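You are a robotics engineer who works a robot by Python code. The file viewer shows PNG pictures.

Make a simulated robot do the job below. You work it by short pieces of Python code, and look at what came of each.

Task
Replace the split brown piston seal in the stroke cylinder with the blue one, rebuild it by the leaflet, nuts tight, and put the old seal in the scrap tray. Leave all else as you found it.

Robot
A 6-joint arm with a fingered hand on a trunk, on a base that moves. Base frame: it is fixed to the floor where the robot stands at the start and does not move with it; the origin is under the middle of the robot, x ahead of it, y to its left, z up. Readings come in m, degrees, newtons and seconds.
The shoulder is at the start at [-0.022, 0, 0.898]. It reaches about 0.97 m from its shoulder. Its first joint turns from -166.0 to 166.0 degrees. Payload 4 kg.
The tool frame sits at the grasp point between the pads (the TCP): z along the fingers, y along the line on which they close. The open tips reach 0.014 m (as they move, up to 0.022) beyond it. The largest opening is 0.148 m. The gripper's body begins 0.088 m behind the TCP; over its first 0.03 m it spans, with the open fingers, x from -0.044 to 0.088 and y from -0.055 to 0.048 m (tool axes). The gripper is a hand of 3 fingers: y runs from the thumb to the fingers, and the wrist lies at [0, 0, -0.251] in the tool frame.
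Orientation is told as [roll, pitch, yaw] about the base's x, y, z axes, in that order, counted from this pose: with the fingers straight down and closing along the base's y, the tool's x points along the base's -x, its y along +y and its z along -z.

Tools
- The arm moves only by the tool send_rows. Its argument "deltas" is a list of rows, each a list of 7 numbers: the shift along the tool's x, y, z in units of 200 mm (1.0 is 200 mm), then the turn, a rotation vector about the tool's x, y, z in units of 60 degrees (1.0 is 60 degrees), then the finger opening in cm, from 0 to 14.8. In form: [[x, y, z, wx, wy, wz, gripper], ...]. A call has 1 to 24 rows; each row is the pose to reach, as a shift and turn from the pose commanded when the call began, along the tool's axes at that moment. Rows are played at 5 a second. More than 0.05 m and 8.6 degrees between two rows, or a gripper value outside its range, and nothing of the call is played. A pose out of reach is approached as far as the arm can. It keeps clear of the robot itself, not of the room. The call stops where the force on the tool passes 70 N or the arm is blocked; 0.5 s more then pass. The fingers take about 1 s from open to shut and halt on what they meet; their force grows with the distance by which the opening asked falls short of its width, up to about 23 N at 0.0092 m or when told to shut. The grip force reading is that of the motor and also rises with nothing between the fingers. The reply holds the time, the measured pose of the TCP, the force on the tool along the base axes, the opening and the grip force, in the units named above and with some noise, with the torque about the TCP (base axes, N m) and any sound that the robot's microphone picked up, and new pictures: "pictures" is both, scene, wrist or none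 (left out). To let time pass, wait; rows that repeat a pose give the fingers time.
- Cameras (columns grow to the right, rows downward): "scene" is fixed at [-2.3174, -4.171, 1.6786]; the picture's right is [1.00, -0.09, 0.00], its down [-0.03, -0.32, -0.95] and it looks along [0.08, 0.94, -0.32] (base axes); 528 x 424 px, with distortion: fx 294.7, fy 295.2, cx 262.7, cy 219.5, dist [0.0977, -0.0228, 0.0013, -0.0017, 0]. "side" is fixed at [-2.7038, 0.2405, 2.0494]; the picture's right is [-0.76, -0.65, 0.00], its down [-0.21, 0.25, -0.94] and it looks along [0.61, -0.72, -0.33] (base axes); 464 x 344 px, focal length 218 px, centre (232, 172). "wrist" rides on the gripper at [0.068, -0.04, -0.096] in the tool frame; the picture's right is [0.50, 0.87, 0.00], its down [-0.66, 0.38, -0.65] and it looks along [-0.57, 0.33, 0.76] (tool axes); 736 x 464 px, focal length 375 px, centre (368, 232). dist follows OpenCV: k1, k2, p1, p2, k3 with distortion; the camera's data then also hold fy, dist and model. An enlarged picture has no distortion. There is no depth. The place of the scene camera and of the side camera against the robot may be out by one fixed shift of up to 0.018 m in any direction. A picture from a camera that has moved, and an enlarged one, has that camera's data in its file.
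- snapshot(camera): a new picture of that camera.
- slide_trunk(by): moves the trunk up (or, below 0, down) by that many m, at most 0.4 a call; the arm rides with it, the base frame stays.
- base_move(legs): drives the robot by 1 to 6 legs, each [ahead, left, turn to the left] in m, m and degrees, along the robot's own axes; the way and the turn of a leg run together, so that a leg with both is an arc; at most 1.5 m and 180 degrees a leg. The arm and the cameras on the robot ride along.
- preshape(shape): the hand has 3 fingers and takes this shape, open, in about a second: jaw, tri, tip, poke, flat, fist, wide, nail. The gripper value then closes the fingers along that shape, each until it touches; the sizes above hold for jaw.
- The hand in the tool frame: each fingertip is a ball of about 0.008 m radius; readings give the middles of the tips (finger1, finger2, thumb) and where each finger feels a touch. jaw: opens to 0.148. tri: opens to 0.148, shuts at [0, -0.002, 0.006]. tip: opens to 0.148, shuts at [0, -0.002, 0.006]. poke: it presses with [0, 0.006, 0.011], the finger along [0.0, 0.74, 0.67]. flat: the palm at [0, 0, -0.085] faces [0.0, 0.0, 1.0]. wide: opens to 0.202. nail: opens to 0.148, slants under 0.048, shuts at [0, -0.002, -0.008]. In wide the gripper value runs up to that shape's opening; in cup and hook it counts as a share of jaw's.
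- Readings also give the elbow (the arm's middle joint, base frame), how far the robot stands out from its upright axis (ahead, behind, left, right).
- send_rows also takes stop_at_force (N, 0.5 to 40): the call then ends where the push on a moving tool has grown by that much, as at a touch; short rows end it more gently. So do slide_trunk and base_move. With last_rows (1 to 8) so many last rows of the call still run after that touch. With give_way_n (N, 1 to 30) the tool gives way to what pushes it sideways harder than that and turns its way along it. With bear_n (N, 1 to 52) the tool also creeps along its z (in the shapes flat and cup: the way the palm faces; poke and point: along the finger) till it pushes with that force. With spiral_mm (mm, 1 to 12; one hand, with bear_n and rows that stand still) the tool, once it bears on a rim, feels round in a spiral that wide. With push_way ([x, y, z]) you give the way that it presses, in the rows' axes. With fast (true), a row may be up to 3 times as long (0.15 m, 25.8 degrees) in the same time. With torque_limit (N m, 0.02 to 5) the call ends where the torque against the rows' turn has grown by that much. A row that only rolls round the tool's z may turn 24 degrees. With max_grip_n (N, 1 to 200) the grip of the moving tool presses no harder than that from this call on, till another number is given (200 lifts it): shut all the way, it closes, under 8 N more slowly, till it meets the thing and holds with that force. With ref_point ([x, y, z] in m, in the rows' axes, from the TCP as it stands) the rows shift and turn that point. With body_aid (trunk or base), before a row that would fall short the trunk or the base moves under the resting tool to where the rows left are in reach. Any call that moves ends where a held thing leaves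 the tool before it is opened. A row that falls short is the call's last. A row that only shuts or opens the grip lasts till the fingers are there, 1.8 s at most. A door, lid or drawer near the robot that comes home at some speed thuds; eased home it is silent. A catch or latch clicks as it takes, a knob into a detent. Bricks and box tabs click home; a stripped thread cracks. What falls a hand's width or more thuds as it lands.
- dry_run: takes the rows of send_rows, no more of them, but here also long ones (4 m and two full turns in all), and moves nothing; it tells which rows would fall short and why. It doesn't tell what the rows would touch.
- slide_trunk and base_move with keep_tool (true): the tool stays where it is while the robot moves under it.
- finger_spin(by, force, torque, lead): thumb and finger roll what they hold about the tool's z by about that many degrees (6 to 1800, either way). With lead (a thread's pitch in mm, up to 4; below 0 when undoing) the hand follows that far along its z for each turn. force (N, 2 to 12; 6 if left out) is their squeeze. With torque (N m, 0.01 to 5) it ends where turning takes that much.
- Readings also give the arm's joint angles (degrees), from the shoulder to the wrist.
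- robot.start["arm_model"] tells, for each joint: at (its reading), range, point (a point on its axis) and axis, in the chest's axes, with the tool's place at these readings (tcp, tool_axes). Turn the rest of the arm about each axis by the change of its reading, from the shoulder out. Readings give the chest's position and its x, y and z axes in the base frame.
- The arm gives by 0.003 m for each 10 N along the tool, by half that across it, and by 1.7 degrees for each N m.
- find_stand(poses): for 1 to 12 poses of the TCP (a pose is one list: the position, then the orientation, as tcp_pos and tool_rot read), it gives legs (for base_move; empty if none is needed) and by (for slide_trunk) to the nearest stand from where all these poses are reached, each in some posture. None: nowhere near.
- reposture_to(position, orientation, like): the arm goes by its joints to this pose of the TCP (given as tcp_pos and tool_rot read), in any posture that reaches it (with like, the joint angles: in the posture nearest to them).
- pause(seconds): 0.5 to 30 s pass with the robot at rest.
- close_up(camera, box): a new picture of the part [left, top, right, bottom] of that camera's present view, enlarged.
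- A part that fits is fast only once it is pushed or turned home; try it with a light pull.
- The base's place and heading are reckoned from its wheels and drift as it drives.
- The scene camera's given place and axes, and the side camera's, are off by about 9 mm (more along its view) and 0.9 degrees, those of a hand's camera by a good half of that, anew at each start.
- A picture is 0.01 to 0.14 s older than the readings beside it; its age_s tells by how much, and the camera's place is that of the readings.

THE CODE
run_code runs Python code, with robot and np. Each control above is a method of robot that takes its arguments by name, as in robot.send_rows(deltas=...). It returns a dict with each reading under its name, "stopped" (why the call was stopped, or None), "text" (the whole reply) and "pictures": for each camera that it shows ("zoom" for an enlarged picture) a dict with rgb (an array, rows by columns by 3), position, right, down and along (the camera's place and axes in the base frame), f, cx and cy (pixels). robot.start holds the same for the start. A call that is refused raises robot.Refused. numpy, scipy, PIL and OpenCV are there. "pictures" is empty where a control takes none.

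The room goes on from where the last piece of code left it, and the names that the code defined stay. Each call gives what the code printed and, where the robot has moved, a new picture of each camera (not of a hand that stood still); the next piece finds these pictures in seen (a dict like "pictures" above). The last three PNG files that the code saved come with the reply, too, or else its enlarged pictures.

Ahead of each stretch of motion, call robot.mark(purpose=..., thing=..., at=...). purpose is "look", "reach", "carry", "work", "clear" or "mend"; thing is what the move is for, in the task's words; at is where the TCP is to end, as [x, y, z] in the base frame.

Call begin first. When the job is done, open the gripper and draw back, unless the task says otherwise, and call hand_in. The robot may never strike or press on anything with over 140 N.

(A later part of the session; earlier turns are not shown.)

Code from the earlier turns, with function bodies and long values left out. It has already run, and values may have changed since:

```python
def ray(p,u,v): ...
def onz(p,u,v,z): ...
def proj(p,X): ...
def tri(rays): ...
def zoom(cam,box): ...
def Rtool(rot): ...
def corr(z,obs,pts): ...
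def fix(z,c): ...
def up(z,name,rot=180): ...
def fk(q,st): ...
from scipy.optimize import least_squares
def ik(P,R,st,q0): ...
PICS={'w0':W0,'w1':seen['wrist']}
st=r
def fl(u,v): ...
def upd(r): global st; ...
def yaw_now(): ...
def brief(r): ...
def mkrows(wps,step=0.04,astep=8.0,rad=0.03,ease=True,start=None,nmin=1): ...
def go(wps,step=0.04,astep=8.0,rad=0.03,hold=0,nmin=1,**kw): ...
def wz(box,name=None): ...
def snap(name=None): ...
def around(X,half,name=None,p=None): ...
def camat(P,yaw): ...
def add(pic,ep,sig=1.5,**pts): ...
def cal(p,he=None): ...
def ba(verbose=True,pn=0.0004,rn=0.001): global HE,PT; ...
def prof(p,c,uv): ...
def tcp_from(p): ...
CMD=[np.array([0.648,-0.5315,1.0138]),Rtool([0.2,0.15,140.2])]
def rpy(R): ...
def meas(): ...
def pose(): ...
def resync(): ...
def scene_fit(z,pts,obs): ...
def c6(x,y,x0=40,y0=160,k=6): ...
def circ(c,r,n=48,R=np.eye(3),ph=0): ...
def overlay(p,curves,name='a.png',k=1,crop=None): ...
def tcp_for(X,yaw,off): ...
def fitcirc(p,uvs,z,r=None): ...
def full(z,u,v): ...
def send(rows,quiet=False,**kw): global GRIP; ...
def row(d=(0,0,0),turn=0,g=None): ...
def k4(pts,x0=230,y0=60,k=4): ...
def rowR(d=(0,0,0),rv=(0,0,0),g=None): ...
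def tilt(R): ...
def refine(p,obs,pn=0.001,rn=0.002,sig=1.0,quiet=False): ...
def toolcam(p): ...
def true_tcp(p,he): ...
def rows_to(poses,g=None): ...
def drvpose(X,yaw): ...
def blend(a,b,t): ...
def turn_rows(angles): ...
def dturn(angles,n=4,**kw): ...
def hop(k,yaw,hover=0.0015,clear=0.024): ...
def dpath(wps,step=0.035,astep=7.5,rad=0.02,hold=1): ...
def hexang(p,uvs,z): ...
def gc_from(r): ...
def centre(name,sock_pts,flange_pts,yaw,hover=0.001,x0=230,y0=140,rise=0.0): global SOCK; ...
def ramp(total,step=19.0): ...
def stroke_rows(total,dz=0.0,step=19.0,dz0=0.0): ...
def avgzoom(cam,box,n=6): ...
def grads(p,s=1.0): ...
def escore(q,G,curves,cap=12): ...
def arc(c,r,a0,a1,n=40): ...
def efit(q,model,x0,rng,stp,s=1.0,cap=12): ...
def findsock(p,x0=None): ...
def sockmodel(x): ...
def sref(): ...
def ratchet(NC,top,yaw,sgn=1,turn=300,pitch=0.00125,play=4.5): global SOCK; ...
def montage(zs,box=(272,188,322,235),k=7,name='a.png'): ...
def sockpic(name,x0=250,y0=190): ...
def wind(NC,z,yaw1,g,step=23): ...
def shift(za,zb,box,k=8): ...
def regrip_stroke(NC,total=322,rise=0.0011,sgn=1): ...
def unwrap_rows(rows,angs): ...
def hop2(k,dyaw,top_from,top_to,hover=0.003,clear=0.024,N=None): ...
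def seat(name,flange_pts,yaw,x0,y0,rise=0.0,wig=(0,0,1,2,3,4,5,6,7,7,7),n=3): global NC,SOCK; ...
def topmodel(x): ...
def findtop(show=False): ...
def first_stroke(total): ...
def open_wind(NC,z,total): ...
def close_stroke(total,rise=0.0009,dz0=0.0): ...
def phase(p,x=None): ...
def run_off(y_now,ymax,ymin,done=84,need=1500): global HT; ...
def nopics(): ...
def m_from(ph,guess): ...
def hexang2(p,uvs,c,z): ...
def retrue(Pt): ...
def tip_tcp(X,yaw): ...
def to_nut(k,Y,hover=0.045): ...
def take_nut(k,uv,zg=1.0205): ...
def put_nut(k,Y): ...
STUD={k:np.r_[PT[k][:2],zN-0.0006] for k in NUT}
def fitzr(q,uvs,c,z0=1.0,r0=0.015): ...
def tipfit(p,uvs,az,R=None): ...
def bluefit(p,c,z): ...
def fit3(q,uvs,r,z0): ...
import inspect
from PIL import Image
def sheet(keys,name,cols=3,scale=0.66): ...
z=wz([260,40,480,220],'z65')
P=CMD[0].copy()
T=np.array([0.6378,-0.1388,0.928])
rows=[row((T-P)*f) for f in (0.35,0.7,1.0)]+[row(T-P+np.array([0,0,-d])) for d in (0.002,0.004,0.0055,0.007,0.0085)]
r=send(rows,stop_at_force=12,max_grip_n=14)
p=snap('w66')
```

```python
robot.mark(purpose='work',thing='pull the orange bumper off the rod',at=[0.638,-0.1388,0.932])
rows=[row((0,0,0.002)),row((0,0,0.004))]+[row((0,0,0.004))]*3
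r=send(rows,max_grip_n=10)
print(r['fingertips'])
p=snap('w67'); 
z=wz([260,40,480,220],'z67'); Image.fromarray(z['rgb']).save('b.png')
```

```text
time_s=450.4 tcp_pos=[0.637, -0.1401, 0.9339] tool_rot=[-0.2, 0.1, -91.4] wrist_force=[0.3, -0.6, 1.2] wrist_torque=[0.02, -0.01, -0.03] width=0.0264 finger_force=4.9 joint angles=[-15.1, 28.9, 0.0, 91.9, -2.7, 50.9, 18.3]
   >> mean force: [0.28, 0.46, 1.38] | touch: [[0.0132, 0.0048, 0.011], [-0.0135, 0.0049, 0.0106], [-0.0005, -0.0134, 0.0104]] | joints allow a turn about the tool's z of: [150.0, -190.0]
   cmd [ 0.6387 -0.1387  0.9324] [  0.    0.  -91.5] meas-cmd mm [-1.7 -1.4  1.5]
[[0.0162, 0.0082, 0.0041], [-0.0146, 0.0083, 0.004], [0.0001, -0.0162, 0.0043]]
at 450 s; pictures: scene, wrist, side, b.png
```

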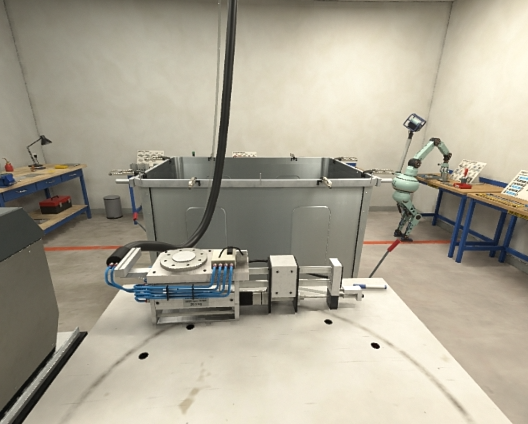

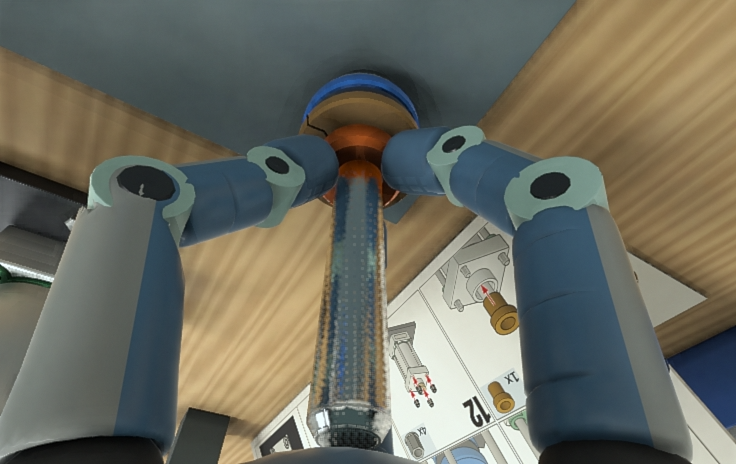

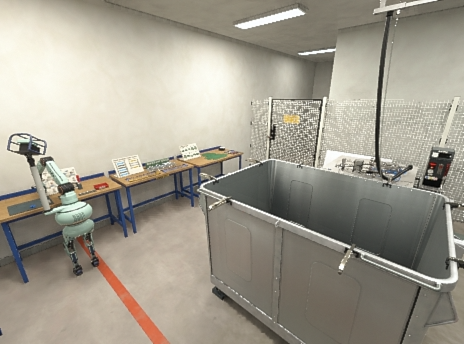

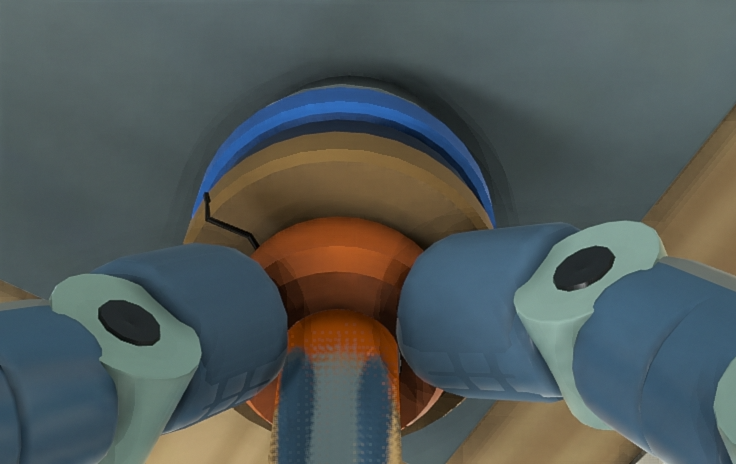

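```python
AX=np.array([0.5225,-0.3263])
robot.mark(purpose='clear',thing='piston rod in its stand',at=[0.638,-0.1388,1.04])
r=send([row((0,0,0.001),g=3.8),row((0,0,0.012),g=4.4)],quiet=True,max_grip_n=200)
robot.mark(purpose='reach',thing='cylinder tube',at=[0.5065,-0.3259,0.976])
r=go([((0.638,-0.1388,1.06),-91.5,5.0),((0.5065,-0.3259,1.06),-91.5,8.6),((0.5065,-0.3259,1.04),-91.5,8.6)],rad=0.025)
p=snap('w68'); Image.fromarray(p['rgb']).save('a.png')
z=around(np.r_[AX,0.98],130,'z68',cal(p)); Image.fromarray(z['rgb']).save('b.png')
print({k:np.round(v,4) for k,v in PT.items()})
```

```text
time_s=453.7 tcp_pos=[0.5041, -0.3256, 1.0409] tool_rot=[-0.2, 0.2, -91.4] wrist_force=[0.1, 0.1, 0.6] wrist_torque=[0.01, -0.01, -0.01] width=0.0853 finger_force=0.1 joint angles=[7.5, 0.7, 0.0, 116.6, 1.6, 54.2, -6.8]
   >> joints allow a turn about the tool's z of: [180.0, -160.0]
   cmd [ 0.5065 -0.3259  1.04  ] [  0.    0.  -91.5] meas-cmd mm [-2.4  0.3  0.9]
{'blue': array([ 0.4584, -0.0047,  0.8714]), 'boltR': array([ 0.5218, -0.3812,  0.8702]), 'drvtop': array([ 0.6484, -0.5289,  1.0554]), 'hole': array([ 0.6482, -0.5286,  0.9264]), 'matFR': array([ 0.3858, -0.1836,  0.8612]), 'nBL': array([ 0.5492, -0.301 ,  1.0083]), 'nBR': array([ 0.5479, -0.3529,  1.0086]), 'nFL': array([ 0.4969, -0.2997,  1.0078]), 'nFR': array([ 0.496 , -0.3517,  1.0081]), 'plBL': array([ 0.5732, -0.2585,  0.8657]), 'plBR': array([ 0.5706, -0.3965,  0.8659]), 'plFL': array([ 0.4746, -0.2561,  0.864 ]), 'plFR': array([ 0.4715, -0.3946,  0.8646]), 'ring': array([ 0.6358, -0.1399,  0.877 ]), 'rodtop': array([ 0.5224, -0.3263,  1.0274]), 'stBL': array([ 0.6701, -0.5076,  0.9258]), 'stBR': array([ 0.6692, -0.5507,  0.9263]), 'stFL': array([ 0.6274, -0.5074,  0.9248]), 'stFR': array([ 0.6262, -0.5499,  0.926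 ]), 'stripBL': array([ 0.4585, -0.4449,  0.8593]), 'stripFL': array([ 0.4004, -0.4439,  0.8601]), 'stripFR': array([ 0.3969, -0.6423,  0.8614])}
at 454 s; pictures: scene, wrist, side, a.png, b.png
```

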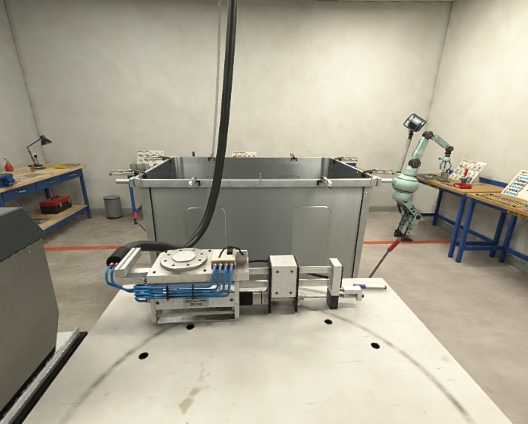

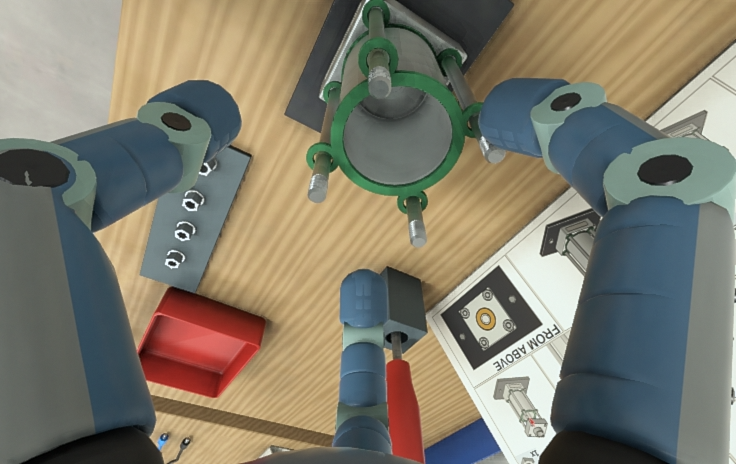

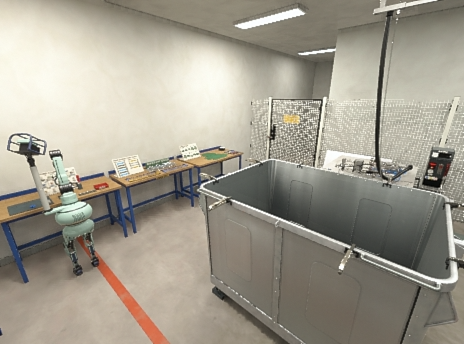

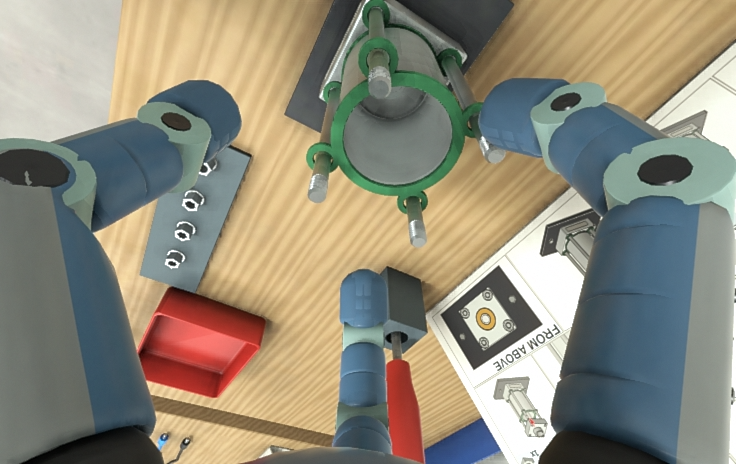

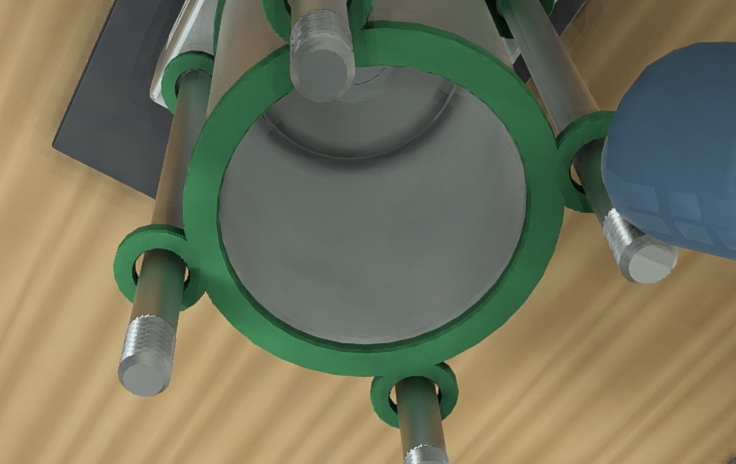

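```python
z=PICS['z68']; print(z['box'], STUD)
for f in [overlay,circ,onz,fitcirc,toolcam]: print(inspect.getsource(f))
def full2z(z,uv):
    b=z['box']; return np.array([(uv[0]-b[0])*736/(b[2]-b[0]),(uv[1]-b[1])*464/(b[3]-b[1])])
S=lambda k: np.r_[PT[k][:2],1.0073]
he=refine(z,[(S('nFL'),(322,74)),(S('nFR'),(143,376)),(S('nBL'),(650,263)),(S('nBR'),full2z(z,(419.5,240)))],pn=0.002,sig=1.5)
print(true_tcp(z,he)[0],CMD[0])
q=cal(z,he)
outer=[(183,215),(190,165),(215,105),(260,62),(420,27),(480,48),(530,90),(564,200),(555,250),(520,315),(470,355),(340,374),(280,360),(230,328)]
inner=[(218,205),(230,150),(262,110),(400,66),(460,86),(505,130),(526,195),(515,255),(480,305),(420,342),(350,353),(290,335),(240,285)]
for nm,pts in (('outer',outer),('inner',inner)):
    X=np.array([onz(q,uv,0.980) for uv in pts])
    o=least_squares(lambda c: np.hypot(X[:,0]-c[0],X[:,1]-c[1])-c[2],[*AX,0.027]); print(nm,o.x.round(4),np.abs(o.fun).max().round(4))
print([onz(q,uv,0.980).round(4) for uv in [(113,265),(131,272),(371,393),(458,393),(389,393),(441,393)]])
```

```text
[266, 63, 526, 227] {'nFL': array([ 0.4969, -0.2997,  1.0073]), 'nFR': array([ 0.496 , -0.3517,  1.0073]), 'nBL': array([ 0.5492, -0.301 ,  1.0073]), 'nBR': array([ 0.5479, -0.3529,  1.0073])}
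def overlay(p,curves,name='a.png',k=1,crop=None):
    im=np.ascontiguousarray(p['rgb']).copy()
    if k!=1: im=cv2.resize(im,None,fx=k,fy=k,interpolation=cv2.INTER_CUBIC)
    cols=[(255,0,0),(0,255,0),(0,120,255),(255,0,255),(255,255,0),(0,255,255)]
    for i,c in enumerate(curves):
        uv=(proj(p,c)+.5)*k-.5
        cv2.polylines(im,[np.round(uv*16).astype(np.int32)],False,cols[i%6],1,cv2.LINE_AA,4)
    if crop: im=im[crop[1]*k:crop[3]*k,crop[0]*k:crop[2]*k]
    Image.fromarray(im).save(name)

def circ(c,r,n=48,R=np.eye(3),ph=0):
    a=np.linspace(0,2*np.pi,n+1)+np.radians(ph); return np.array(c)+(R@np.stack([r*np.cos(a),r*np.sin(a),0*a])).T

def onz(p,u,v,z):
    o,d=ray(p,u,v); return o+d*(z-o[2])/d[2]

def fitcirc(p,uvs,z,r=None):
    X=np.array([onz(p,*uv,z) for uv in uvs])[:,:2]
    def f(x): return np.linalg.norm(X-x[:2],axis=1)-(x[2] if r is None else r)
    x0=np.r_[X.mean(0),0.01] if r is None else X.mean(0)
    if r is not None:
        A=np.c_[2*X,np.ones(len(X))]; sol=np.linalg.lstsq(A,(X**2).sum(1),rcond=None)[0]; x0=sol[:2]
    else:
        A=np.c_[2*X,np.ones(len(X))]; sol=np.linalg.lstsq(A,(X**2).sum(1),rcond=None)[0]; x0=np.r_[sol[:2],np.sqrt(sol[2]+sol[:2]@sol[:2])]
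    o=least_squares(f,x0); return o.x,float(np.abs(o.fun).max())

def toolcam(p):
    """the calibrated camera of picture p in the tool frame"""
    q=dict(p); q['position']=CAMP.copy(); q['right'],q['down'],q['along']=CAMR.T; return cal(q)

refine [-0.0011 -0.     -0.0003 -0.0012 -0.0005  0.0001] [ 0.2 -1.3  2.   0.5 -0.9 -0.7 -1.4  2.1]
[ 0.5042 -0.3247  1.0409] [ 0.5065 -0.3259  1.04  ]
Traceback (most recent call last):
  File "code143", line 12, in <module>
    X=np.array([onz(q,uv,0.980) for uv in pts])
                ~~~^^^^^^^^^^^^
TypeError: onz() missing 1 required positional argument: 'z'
at 454 s; pictures: none, as the robot has not moved
```

```python
print(fitcirc(q,outer,0.980),fitcirc(q,inner,0.980))
print([onz(q,*uv,0.980).round(4) for uv in [(113,265),(131,272),(371,393),(458,393),(389,393),(441,393)]])
overlay(q,[circ([*AX,0.980],0.031),circ([*AX,0.980],0.0255),circ([*AX,0.905],0.0255),circ([*AX,0.905],0.030),circ([*AX,0.977],0.030)]+[circ([*PT[k][:2],0.980],0.008) for k in ('nFL','nFR','nBL','nBR')],'a.png',k=2)
pq=cal(PICS['w68'],he)
overlay(pq,[circ([*AX,0.905],0.030),circ([*AX,0.905],0.028),circ([*AX,0.94],0.030)],'b.png',k=4,crop=(280,0,520,150))
```

```text
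(array([ 0.5215, -0.3253,  0.031 ]), 0.0007572558575717307) (array([ 0.521 , -0.3254,  0.0251]), 0.0006219621085024711)
[array([ 0.4873, -0.3526,  0.98  ]), array([ 0.4904, -0.3524,  0.98  ]), array([ 0.5389, -0.3548,  0.98  ]), array([ 0.5529, -0.3472,  0.98  ]), array([ 0.5418, -0.3532,  0.98  ]), array([ 0.5502, -0.3487,  0.98  ])]
at 454 s; pictures: a.png, b.png
```

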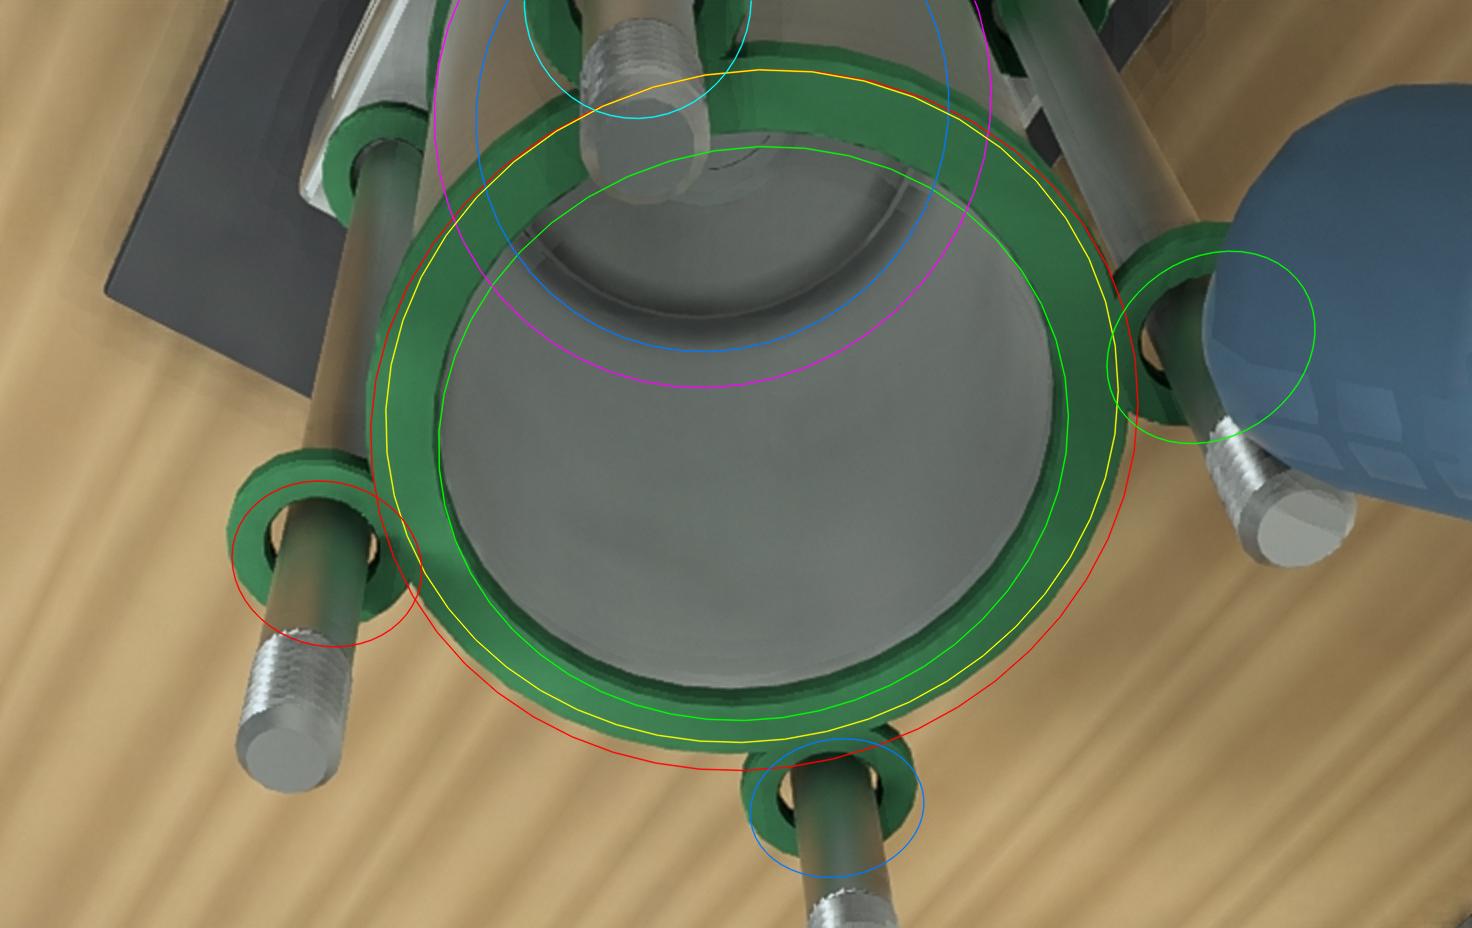

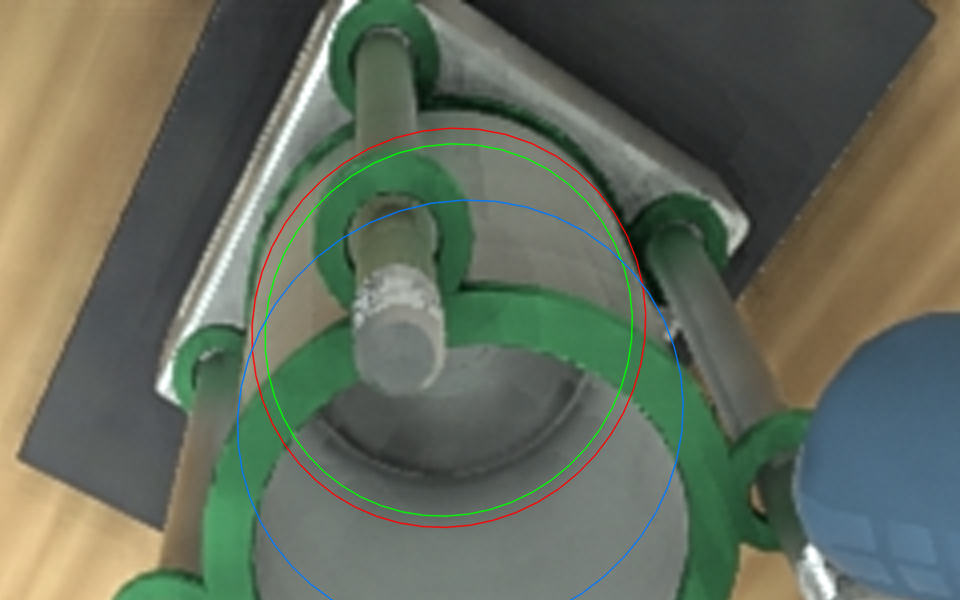

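```python
robot.mark(purpose='reach',thing='cylinder tube',at=[0.5065,-0.3259,0.973])
r=go([((0.5068,-0.3259,1.005),-91.5,8.6)],step=0.02,quiet=True)
r=go([((0.5068,-0.3259,0.973),-91.5,8.6)],step=0.005,stop_at_force=3)
p=snap('w69'); Image.fromarray(p['rgb']).save('a.png')
```

```text
time_s=456.4 tcp_pos=[0.504, -0.3267, 0.9717] tool_rot=[-0.3, 0.1, -91.4] wrist_force=[0.1, 0.0, -0.1] wrist_torque=[0.04, 0.01, 0.01] width=0.0853 finger_force=0.0 joint angles=[7.3, 6.9, 0.0, 121.4, 1.8, 43.3, -7.0]
   >> joints allow a turn about the tool's z of: [180.0, -160.0]
   cmd [ 0.5068 -0.3259  0.973 ] [  0.    0.  -91.5] meas-cmd mm [-2.8 -0.8 -1.3]
at 456 s; pictures: scene, wrist, side, a.png
```

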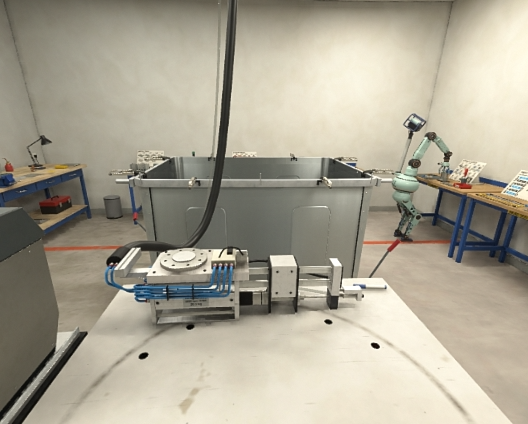

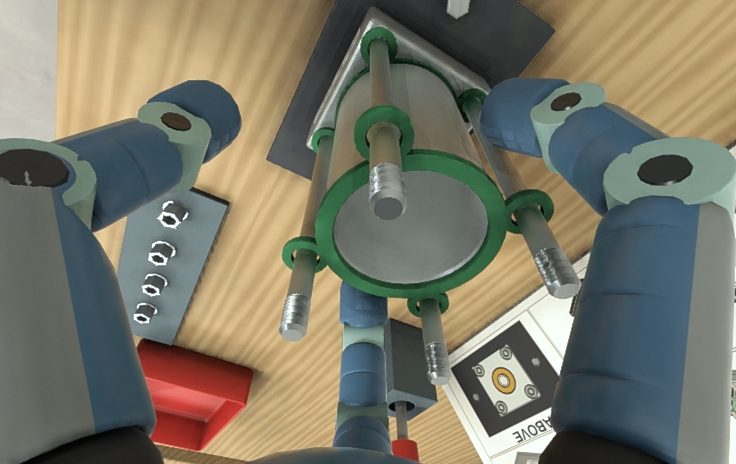

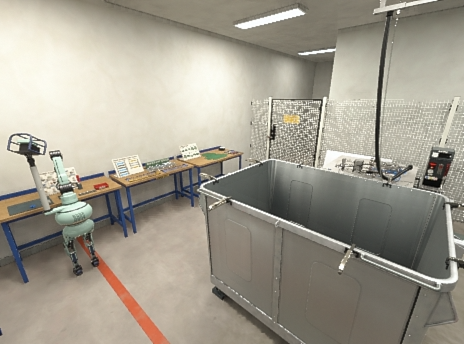

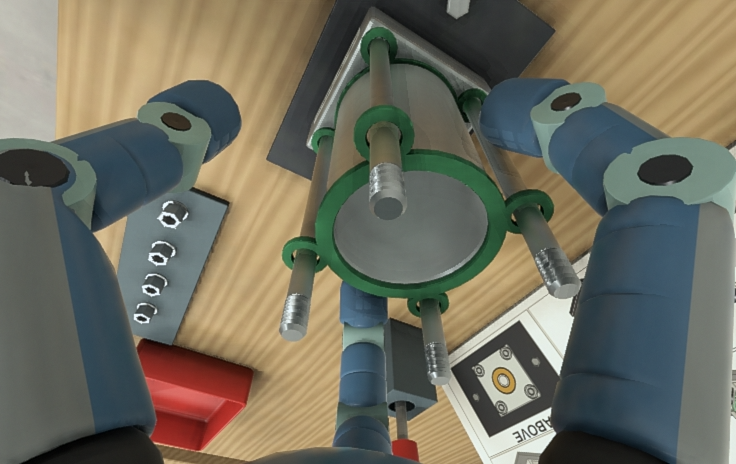

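```python
p=PICS['w69']
he=refine(p,[(S('nFL'),(388.5,207.5)),(S('nFR'),(292,332)),(S('nBL'),(566,290)),(S('nBR'),(440,379))],pn=0.002,sig=1.0)
Pt,Rt=true_tcp(p,he); print(Pt,CMD[0], Rt.T@(np.r_[AX,0.965]-Pt))
robot.mark(purpose='reach',thing='cylinder tube',at=[0.5065,-0.3259,0.973])
r=send([row(g=7.8),row(g=7.2),row(g=6.6),row(g=6.0),row(g=6.0)],max_grip_n=10)
print(r['fingertips'])
p=snap('w70'); Image.fromarray(p['rgb']).save('a.png')
```

```text
refine [-0.001  -0.0007 -0.001  -0.0007  0.     -0.0009] [-0.4 -1.1  1.   1.4 -0.4 -0.1  0.   0.1]
[ 0.5043 -0.3254  0.9728] [ 0.5068 -0.3259  0.973 ] [-0.0005  0.0183  0.0078]
time_s=458.3 tcp_pos=[0.505, -0.3267, 0.9733] tool_rot=[-0.2, 0.1, -91.4] wrist_force=[-0.3, 1.2, 1.6] wrist_torque=[-0.02, -0.04, 0.02] width=0.0607 finger_force=0.1 joint angles=[7.3, 6.8, 0.0, 121.4, 1.8, 43.3, -7.0]
   >> mean force: [0.34, 0.33, 0.52] | touch: [[0.0285, 0.0199, 0.0066], [-0.0293, 0.0201, 0.0067], -] | joints allow a turn about the tool's z of: [180.0, -160.0]
   cmd [ 0.5068 -0.3259  0.973 ] [  0.    0.  -91.5] meas-cmd mm [-1.8 -0.8  0.3]
[[0.0355, 0.0197, 0.0068], [-0.0346, 0.0201, 0.0063], [-0.0001, -0.038, 0.0065]]
at 458 s; pictures: scene, wrist, side, a.png
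```

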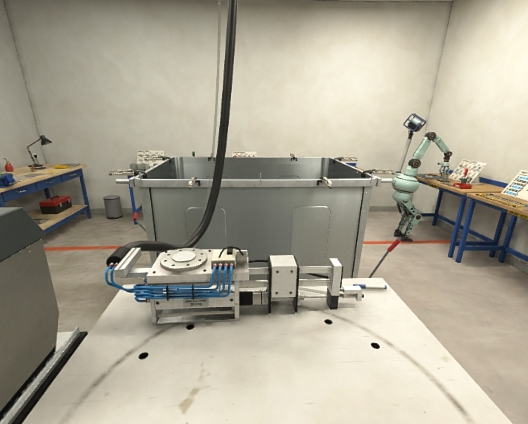

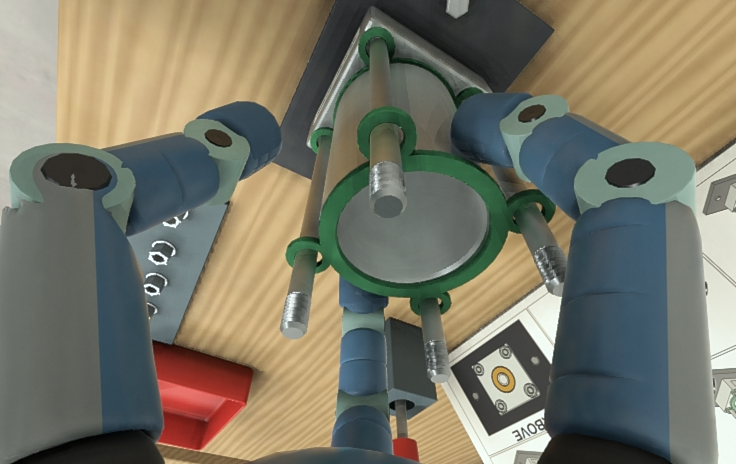

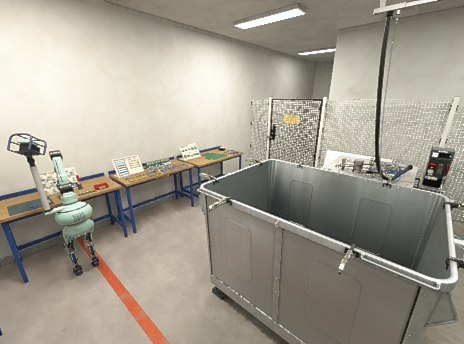

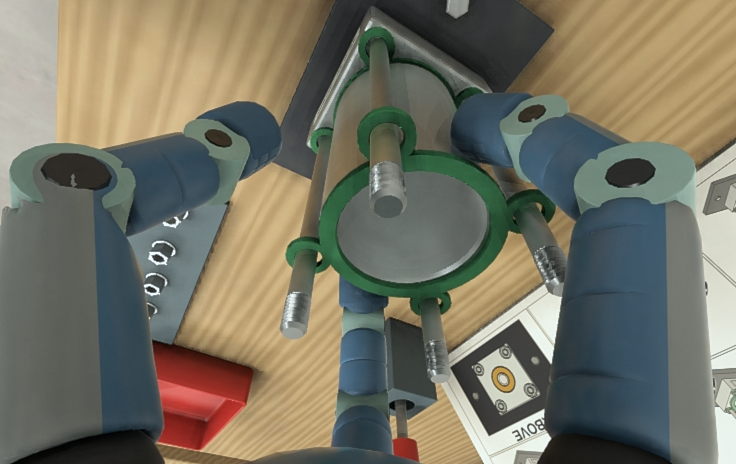

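```python
TUBE_GRIP=(CMD[0].copy(),-91.5)
robot.mark(purpose='carry',thing='cylinder tube with its top gasket',at=[0.529,-0.47,0.938])
r=send([row(g=5.3),row(g=5.3)],max_grip_n=14,quiet=True); print(r['fingertips'],r['touch'])
PICS['tube_grip']=snap()
r=send([row((0,0,d)) for d in (0.002,0.005,0.009,0.013,0.017,0.02,0.02,0.02)],stop_at_force=10)
print(r['fingertips'])
p=snap('w71'); Image.fromarray(p['rgb']).save('a.png')
```

```text
[[0.0349, 0.0197, 0.0076], [-0.0359, 0.0202, 0.0073], [0.0004, -0.0355, 0.006]] [[0.0288, 0.0198, 0.0071], [-0.029, 0.0203, 0.0066], None]
time_s=461.7 tcp_pos=[0.5048, -0.3262, 0.9909] tool_rot=[-0.4, 0.1, -91.3] wrist_force=[-1.3, 0.8, -1.4] wrist_torque=[0.02, 0.01, -0.05] width=0.0547 finger_force=0.1 joint angles=[7.4, 5.0, 0.0, 120.0, 1.7, 46.5, -6.9]
   >> mean force: [0.32, 0.11, -1.56] | touch: [[0.0288, 0.0169, 0.0071], [-0.0288, 0.0167, 0.0062], -] | joints allow a turn about the tool's z of: [180.0, -160.0]
   cmd [ 0.5068 -0.3259  0.993 ] [  0.    0.  -91.5] meas-cmd mm [-2.  -0.3 -2.1]
[[0.0342, 0.0171, 0.0057], [-0.0343, 0.017, 0.006], [0.0004, -0.0355, 0.006]]
at 462 s; pictures: scene, wrist, side, a.png
```

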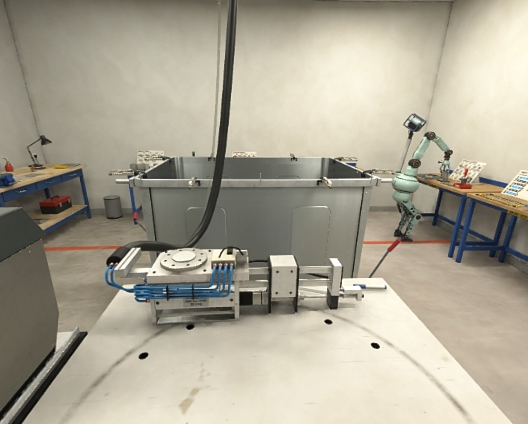

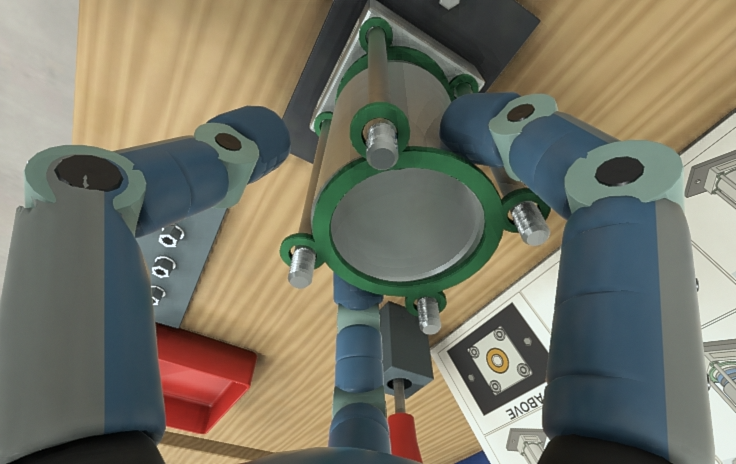

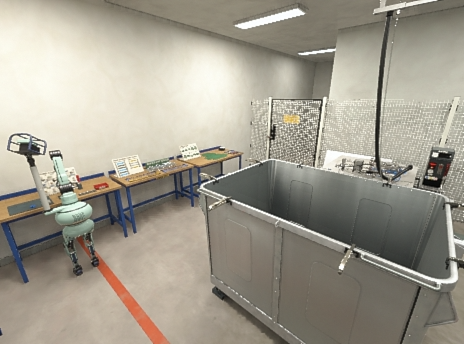

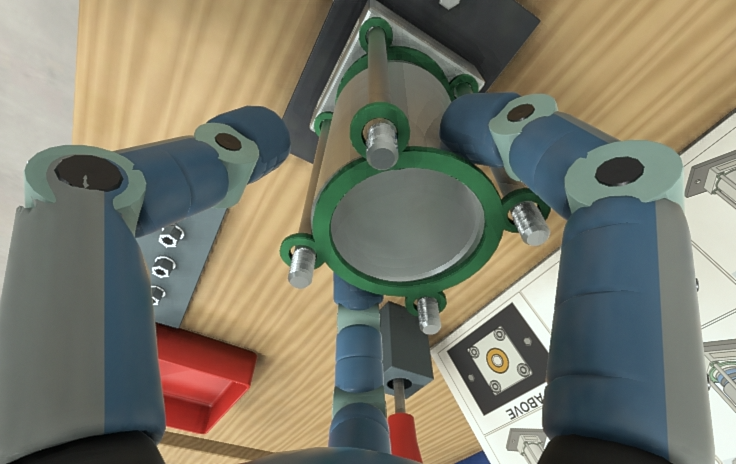

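```python
robot.mark(purpose='carry',thing='cylinder tube with its top gasket',at=[0.529,-0.465,0.938])
r=go([((0.5082,-0.3259,0.998),-91.5),((0.5082,-0.3259,1.015),-91.5)],step=0.005,stop_at_force=6,quiet=True); print(r['stopped'])
PICS['tube_up']=snap()
if not r['stopped']:
    r=go([((0.5082,-0.3259,1.125),-91.5),((0.529,-0.465,1.125),-91.5),((0.529,-0.465,0.955),-91.5)],step=0.022,rad=0.02)
print(r['fingertips'])
p=snap('w72'); Image.fromarray(p['rgb']).save('a.png'); Image.fromarray(PICS['tube_up']['rgb']).save('b.png')
```

```text
None
time_s=467.8 tcp_pos=[0.5277, -0.4662, 0.9538] tool_rot=[-0.4, 0.1, -91.3] wrist_force=[-0.2, -0.2, -1.7] wrist_torque=[0.02, 0.03, 0.0] width=0.0549 finger_force=0.2 joint angles=[25.2, 16.7, 0.0, 110.7, 5.3, 45.1, -27.1]
   >> touch: [[0.0283, 0.0194, 0.0057], [-0.029, 0.0193, 0.006], -] | joints allow a turn about the tool's z of: [200.0, -140.0]
   cmd [ 0.529 -0.465  0.955] [  0.    0.  -91.5] meas-cmd mm [-1.3 -1.2 -1.2]
[[0.0329, 0.0189, 0.006], [-0.0331, 0.0188, 0.0062], [0.0004, -0.0355, 0.006]]
at 468 s; pictures: scene, wrist, side, a.png, b.png
```

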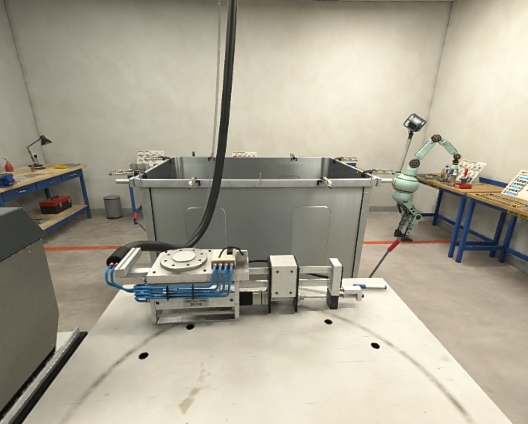

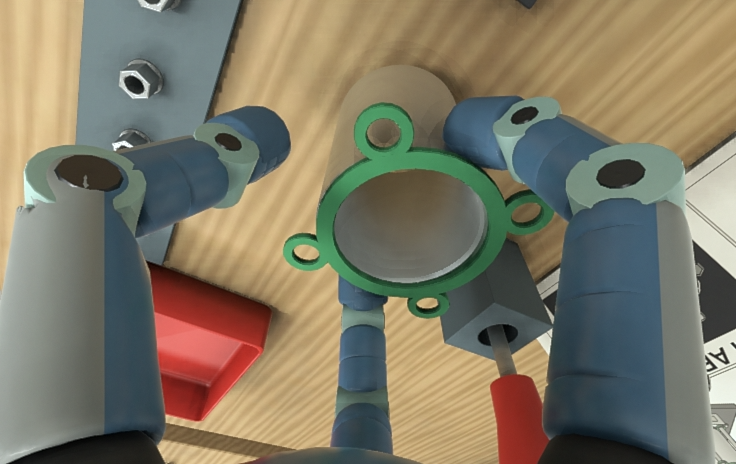

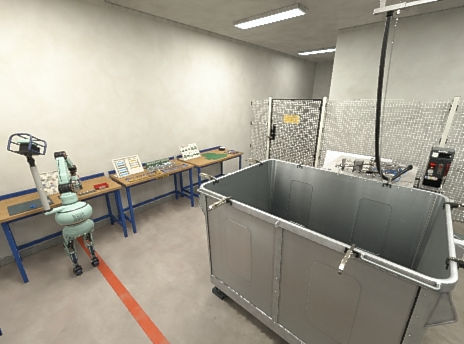

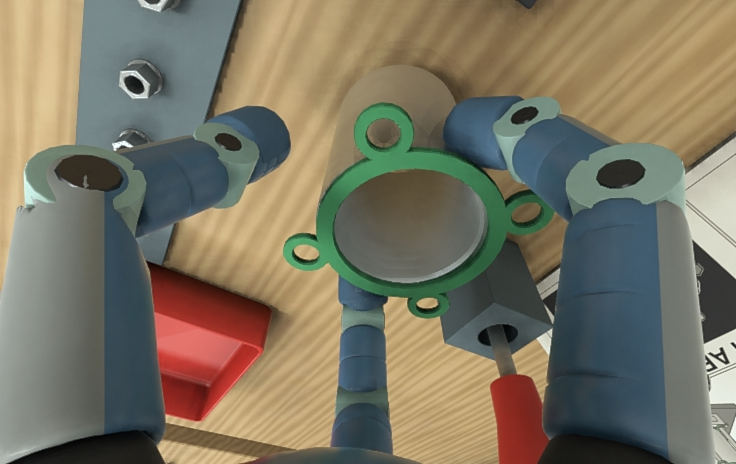

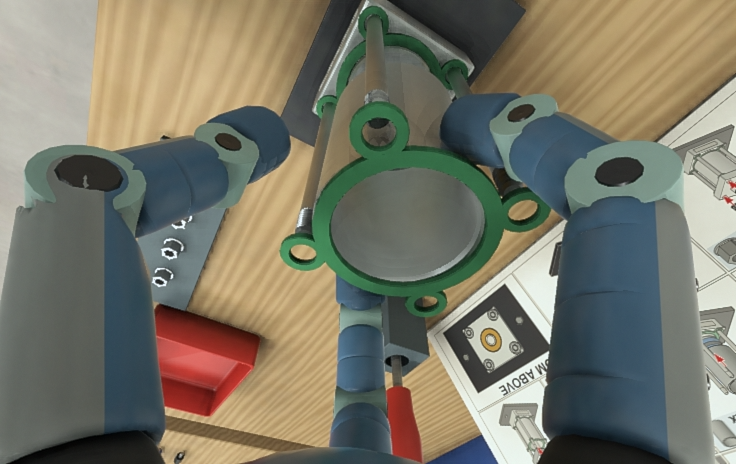

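```python
PICS['tube_held']=PICS['w72']
r=go([((0.529,-0.465,0.928),-91.5)],step=0.003,stop_at_force=2.5)
PICS['tube_down']=snap()
TUBE_DOWN=CMD[0].copy()
if r['stopped']:
    robot.mark(purpose='clear',thing='cylinder tube',at=[0.529,-0.465,1.0])
    r=send([row(g=6.6),row(g=7.6),row(g=8.6)],max_grip_n=200)
    PICS['tube_free']=snap()
    Image.fromarray(PICS['tube_down']['rgb']).save('a.png'); Image.fromarray(PICS['tube_free']['rgb']).save('b.png')
```

```text
time_s=470.3 tcp_pos=[0.5266, -0.4664, 0.9337] tool_rot=[-0.3, 0.1, -91.3] wrist_force=[0.0, -0.4, 1.7] wrist_torque=[-0.04, -0.01, 0.03] width=0.0549 finger_force=0.1 joint angles=[25.0, 18.6, 0.0, 111.7, 5.5, 42.1, -27.3]
   >> touch: [[0.0294, 0.0187, 0.0063], [-0.0291, 0.019, 0.0059], -] | joints allow a turn about the tool's z of: [200.0, -140.0] | stopped in row 10: the force on the tool changed by as much as was asked; the commanded pose now lies on the row's line, as far along as the tool got
   STOPPED stopped in row 10: the force on the tool changed by as much as was asked; the commanded pose now lies on the row's line, as far along as the tool got
   cmd [ 0.529  -0.465   0.9337] [  0.    0.  -91.5] meas-cmd mm [-2.4 -1.4 -0. ]
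time_s=475.6 tcp_pos=[0.5263, -0.4664, 0.9337] tool_rot=[-0.3, 0.1, -91.3] wrist_force=[-0.1, -0.2, -0.1] wrist_torque=[0.02, 0.0, 0.03] width=0.0862 finger_force=0.1 joint angles=[25.0, 18.6, 0.0, 111.7, 5.6, 42.1, -27.4]
   >> mean force: [0.07, 0.06, -0.46] | joints allow a turn about the tool's z of: [200.0, -140.0]
   cmd [ 0.529  -0.465   0.9337] [  0.    0.  -91.5] meas-cmd mm [-2.7 -1.4 -0. ]
at 476 s; pictures: scene, wrist, side, a.png, b.png
```

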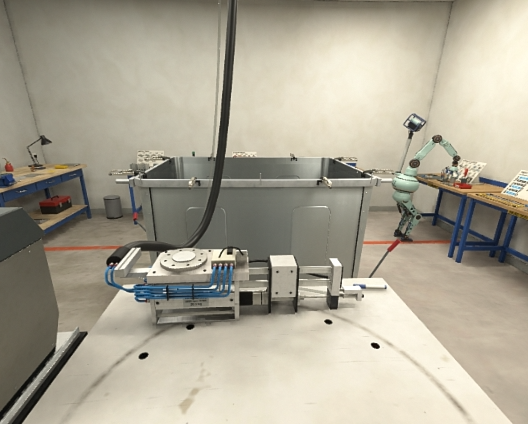

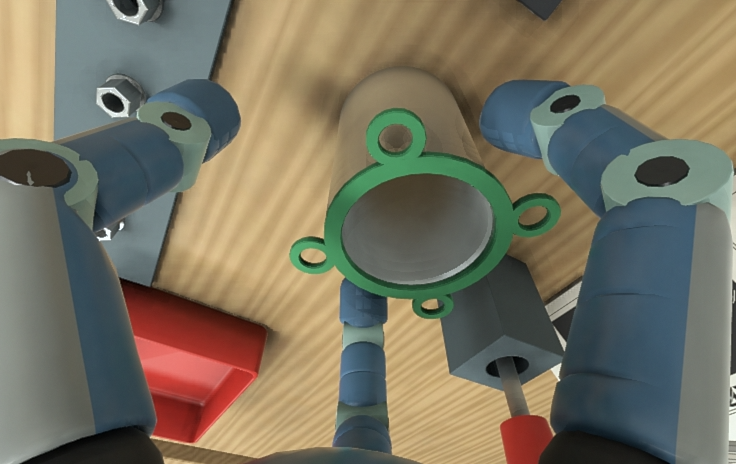

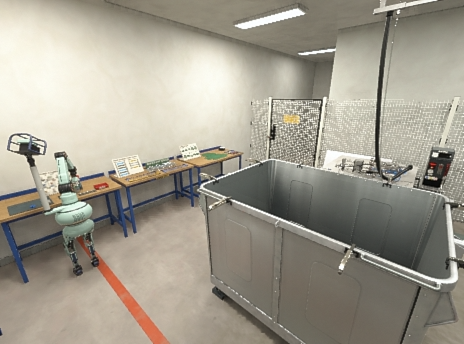

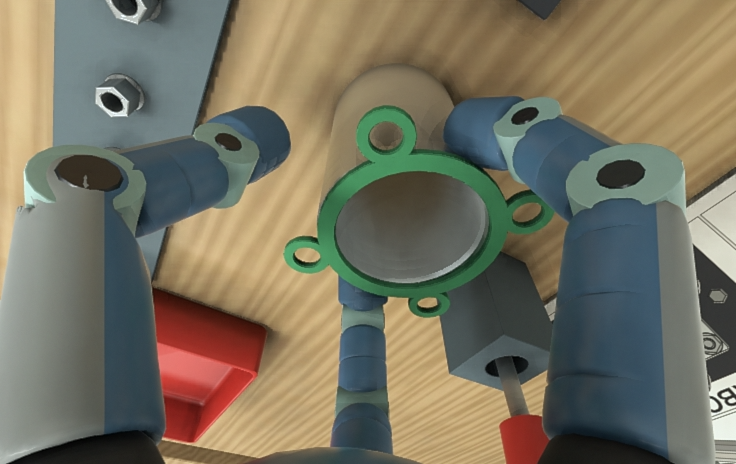

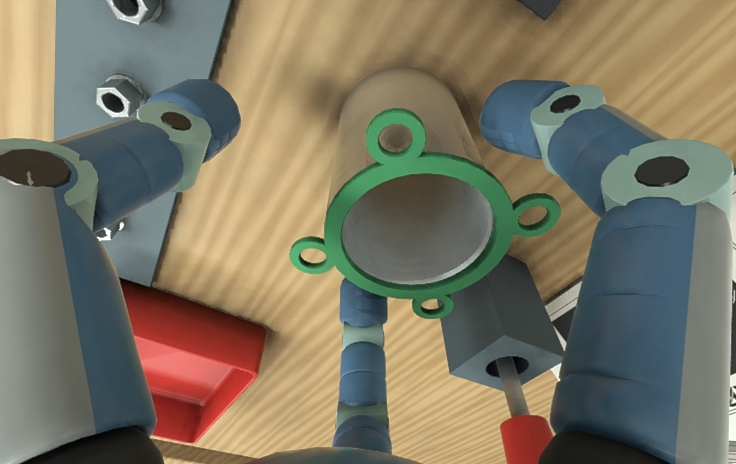

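```python
robot.mark(purpose='reach',thing='orange bumper',at=[0.638,-0.1388,0.9245])
r=go([((0.529,-0.465,0.975),-91.5,8.6),((0.535,-0.45,1.06),-91.5,7.5),((0.638,-0.1388,1.06),-91.5,4.6),((0.638,-0.1388,0.945),-91.5,4.2)],step=0.04,rad=0.025)
p=snap('w73')
z=wz([260,40,470,210],'z73'); Image.fromarray(z['rgb']).save('b.png'); Image.fromarray(PICS['z56']['rgb']).save('a.png')
```

```text
time_s=479.1 tcp_pos=[0.6366, -0.1391, 0.944] tool_rot=[-0.3, 0.1, -91.3] wrist_force=[-0.1, 0.0, -0.2] wrist_torque=[-0.05, 0.01, -0.01] width=0.0398 finger_force=0.2 joint angles=[-15.2, 28.0, 0.0, 91.6, -2.7, 52.1, 18.3]
   >> joints allow a turn about the tool's z of: [150.0, -190.0]
   cmd [ 0.638  -0.1388  0.945 ] [  0.    0.  -91.5] meas-cmd mm [-1.4 -0.3 -1. ]
at 479 s; pictures: scene, wrist, side, b.png, a.png
```

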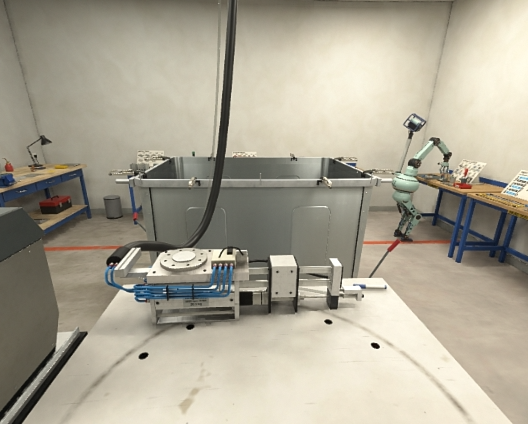

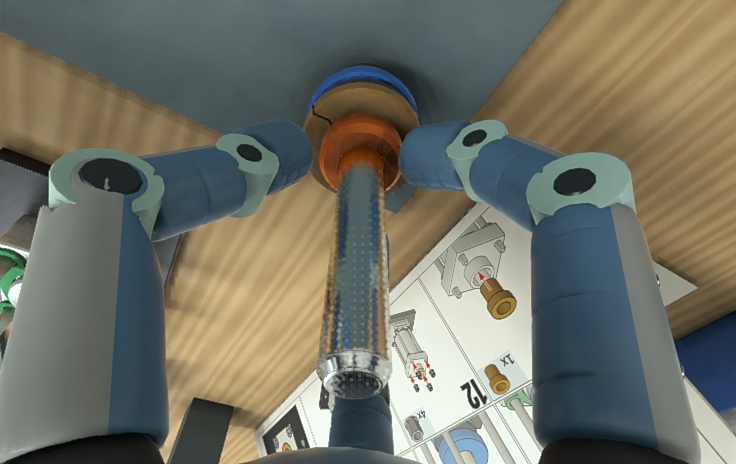

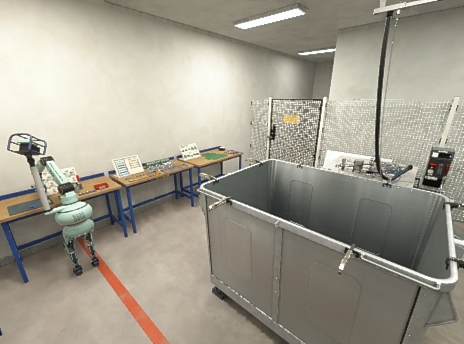

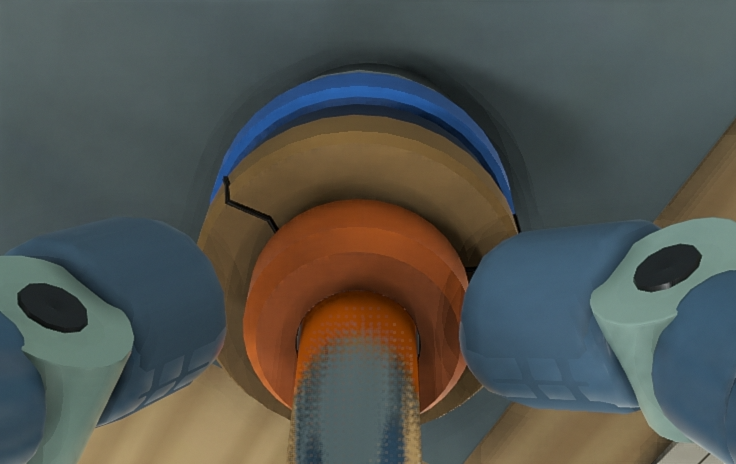

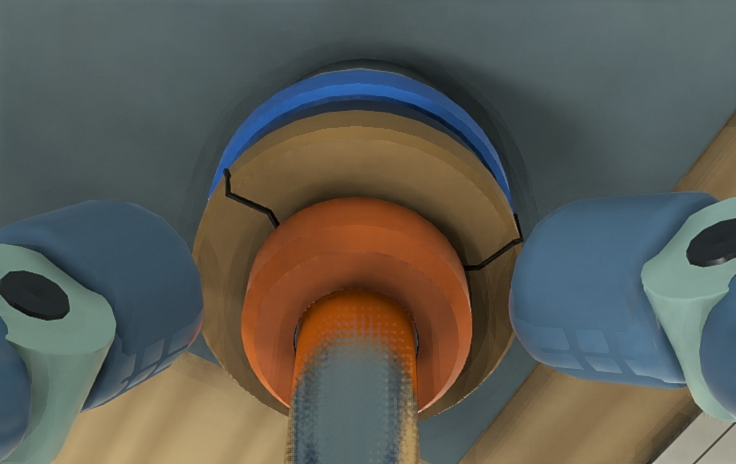

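```python
print(st['fingertips'])
r=go([((0.638,-0.1388,0.9248),-91.5,4.0)],step=0.005,stop_at_force=3)
r=send([row(g=2.2)]*2,max_grip_n=7)
robot.mark(purpose='work',thing='pull the orange bumper off the rod',at=[0.638,-0.1388,0.931])
r=send([row((0,0,d)) for d in (0.001,0.003,0.006,0.006,0.006,0.006)])
print(r['fingertips'])
p=snap('w74')
z=wz([260,40,480,220],'z74'); Image.fromarray(z['rgb']).save('b.png')
```

```text
[[0.0202, 0.0112, 0.0035], [-0.02, 0.0106, 0.0047], [-0.0006, -0.0261, 0.0046]]
time_s=480.8 tcp_pos=[0.6344, -0.1403, 0.9247] tool_rot=[-0.3, 0.1, -91.3] wrist_force=[-0.1, 0.1, -0.8] wrist_torque=[-0.01, 0.0, 0.01] width=0.0405 finger_force=0.1 joint angles=[-15.1, 29.5, 0.0, 92.6, -2.8, 49.6, 18.3]
   >> joints allow a turn about the tool's z of: [150.0, -190.0]
   cmd [ 0.638  -0.1388  0.9248] [  0.    0.  -91.5] meas-cmd mm [-3.6 -1.5 -0.1]
time_s=481.9 tcp_pos=[0.6356, -0.1404, 0.9247] tool_rot=[-0.3, 0.1, -91.3] wrist_force=[0.7, 0.9, 1.5] wrist_torque=[-0.06, -0.04, -0.01] width=0.0317 finger_force=5.7 joint angles=[-15.1, 29.4, 0.0, 92.6, -2.8, 49.6, 18.4]
   >> mean force: [-0.12, 0.37, 1.08] | touch: [[0.0149, 0.0062, 0.0041], [-0.0219, 0.0073, 0.0136], [-0.0012, -0.0167, 0.0087]] | joints allow a turn about the tool's z of: [150.0, -190.0]
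   cmd [ 0.638  -0.1388  0.9248] [  0.    0.  -91.5] meas-cmd mm [-2.4 -1.6 -0.1]
time_s=483.2 tcp_pos=[0.638, -0.1407, 0.9285] tool_rot=[-0.3, 0.1, -91.3] wrist_force=[0.6, -0.4, -2.5] wrist_torque=[-0.02, -0.05, 0.0] width=0.0302 finger_force=6.9 joint angles=[-15.1, 29.1, 0.0, 92.4, -2.8, 50.2, 18.3]
   >> mean force: [0.35, -0.08, -3.48] | touch: [[0.0145, 0.0071, 0.0038], [-0.015, 0.0058, 0.0054], [-0.0003, -0.0149, 0.0052]] | joints allow a turn about the tool's z of: [150.0, -190.0]
   cmd [ 0.638  -0.1388  0.9308] [  0.    0.  -91.5] meas-cmd mm [ 0.  -1.9 -2.3]
[[0.0188, 0.0113, 0.0049], [-0.0194, 0.0094, 0.005], [-0.0002, -0.021, 0.0046]]
at 483 s; pictures: scene, wrist, side, b.png
```

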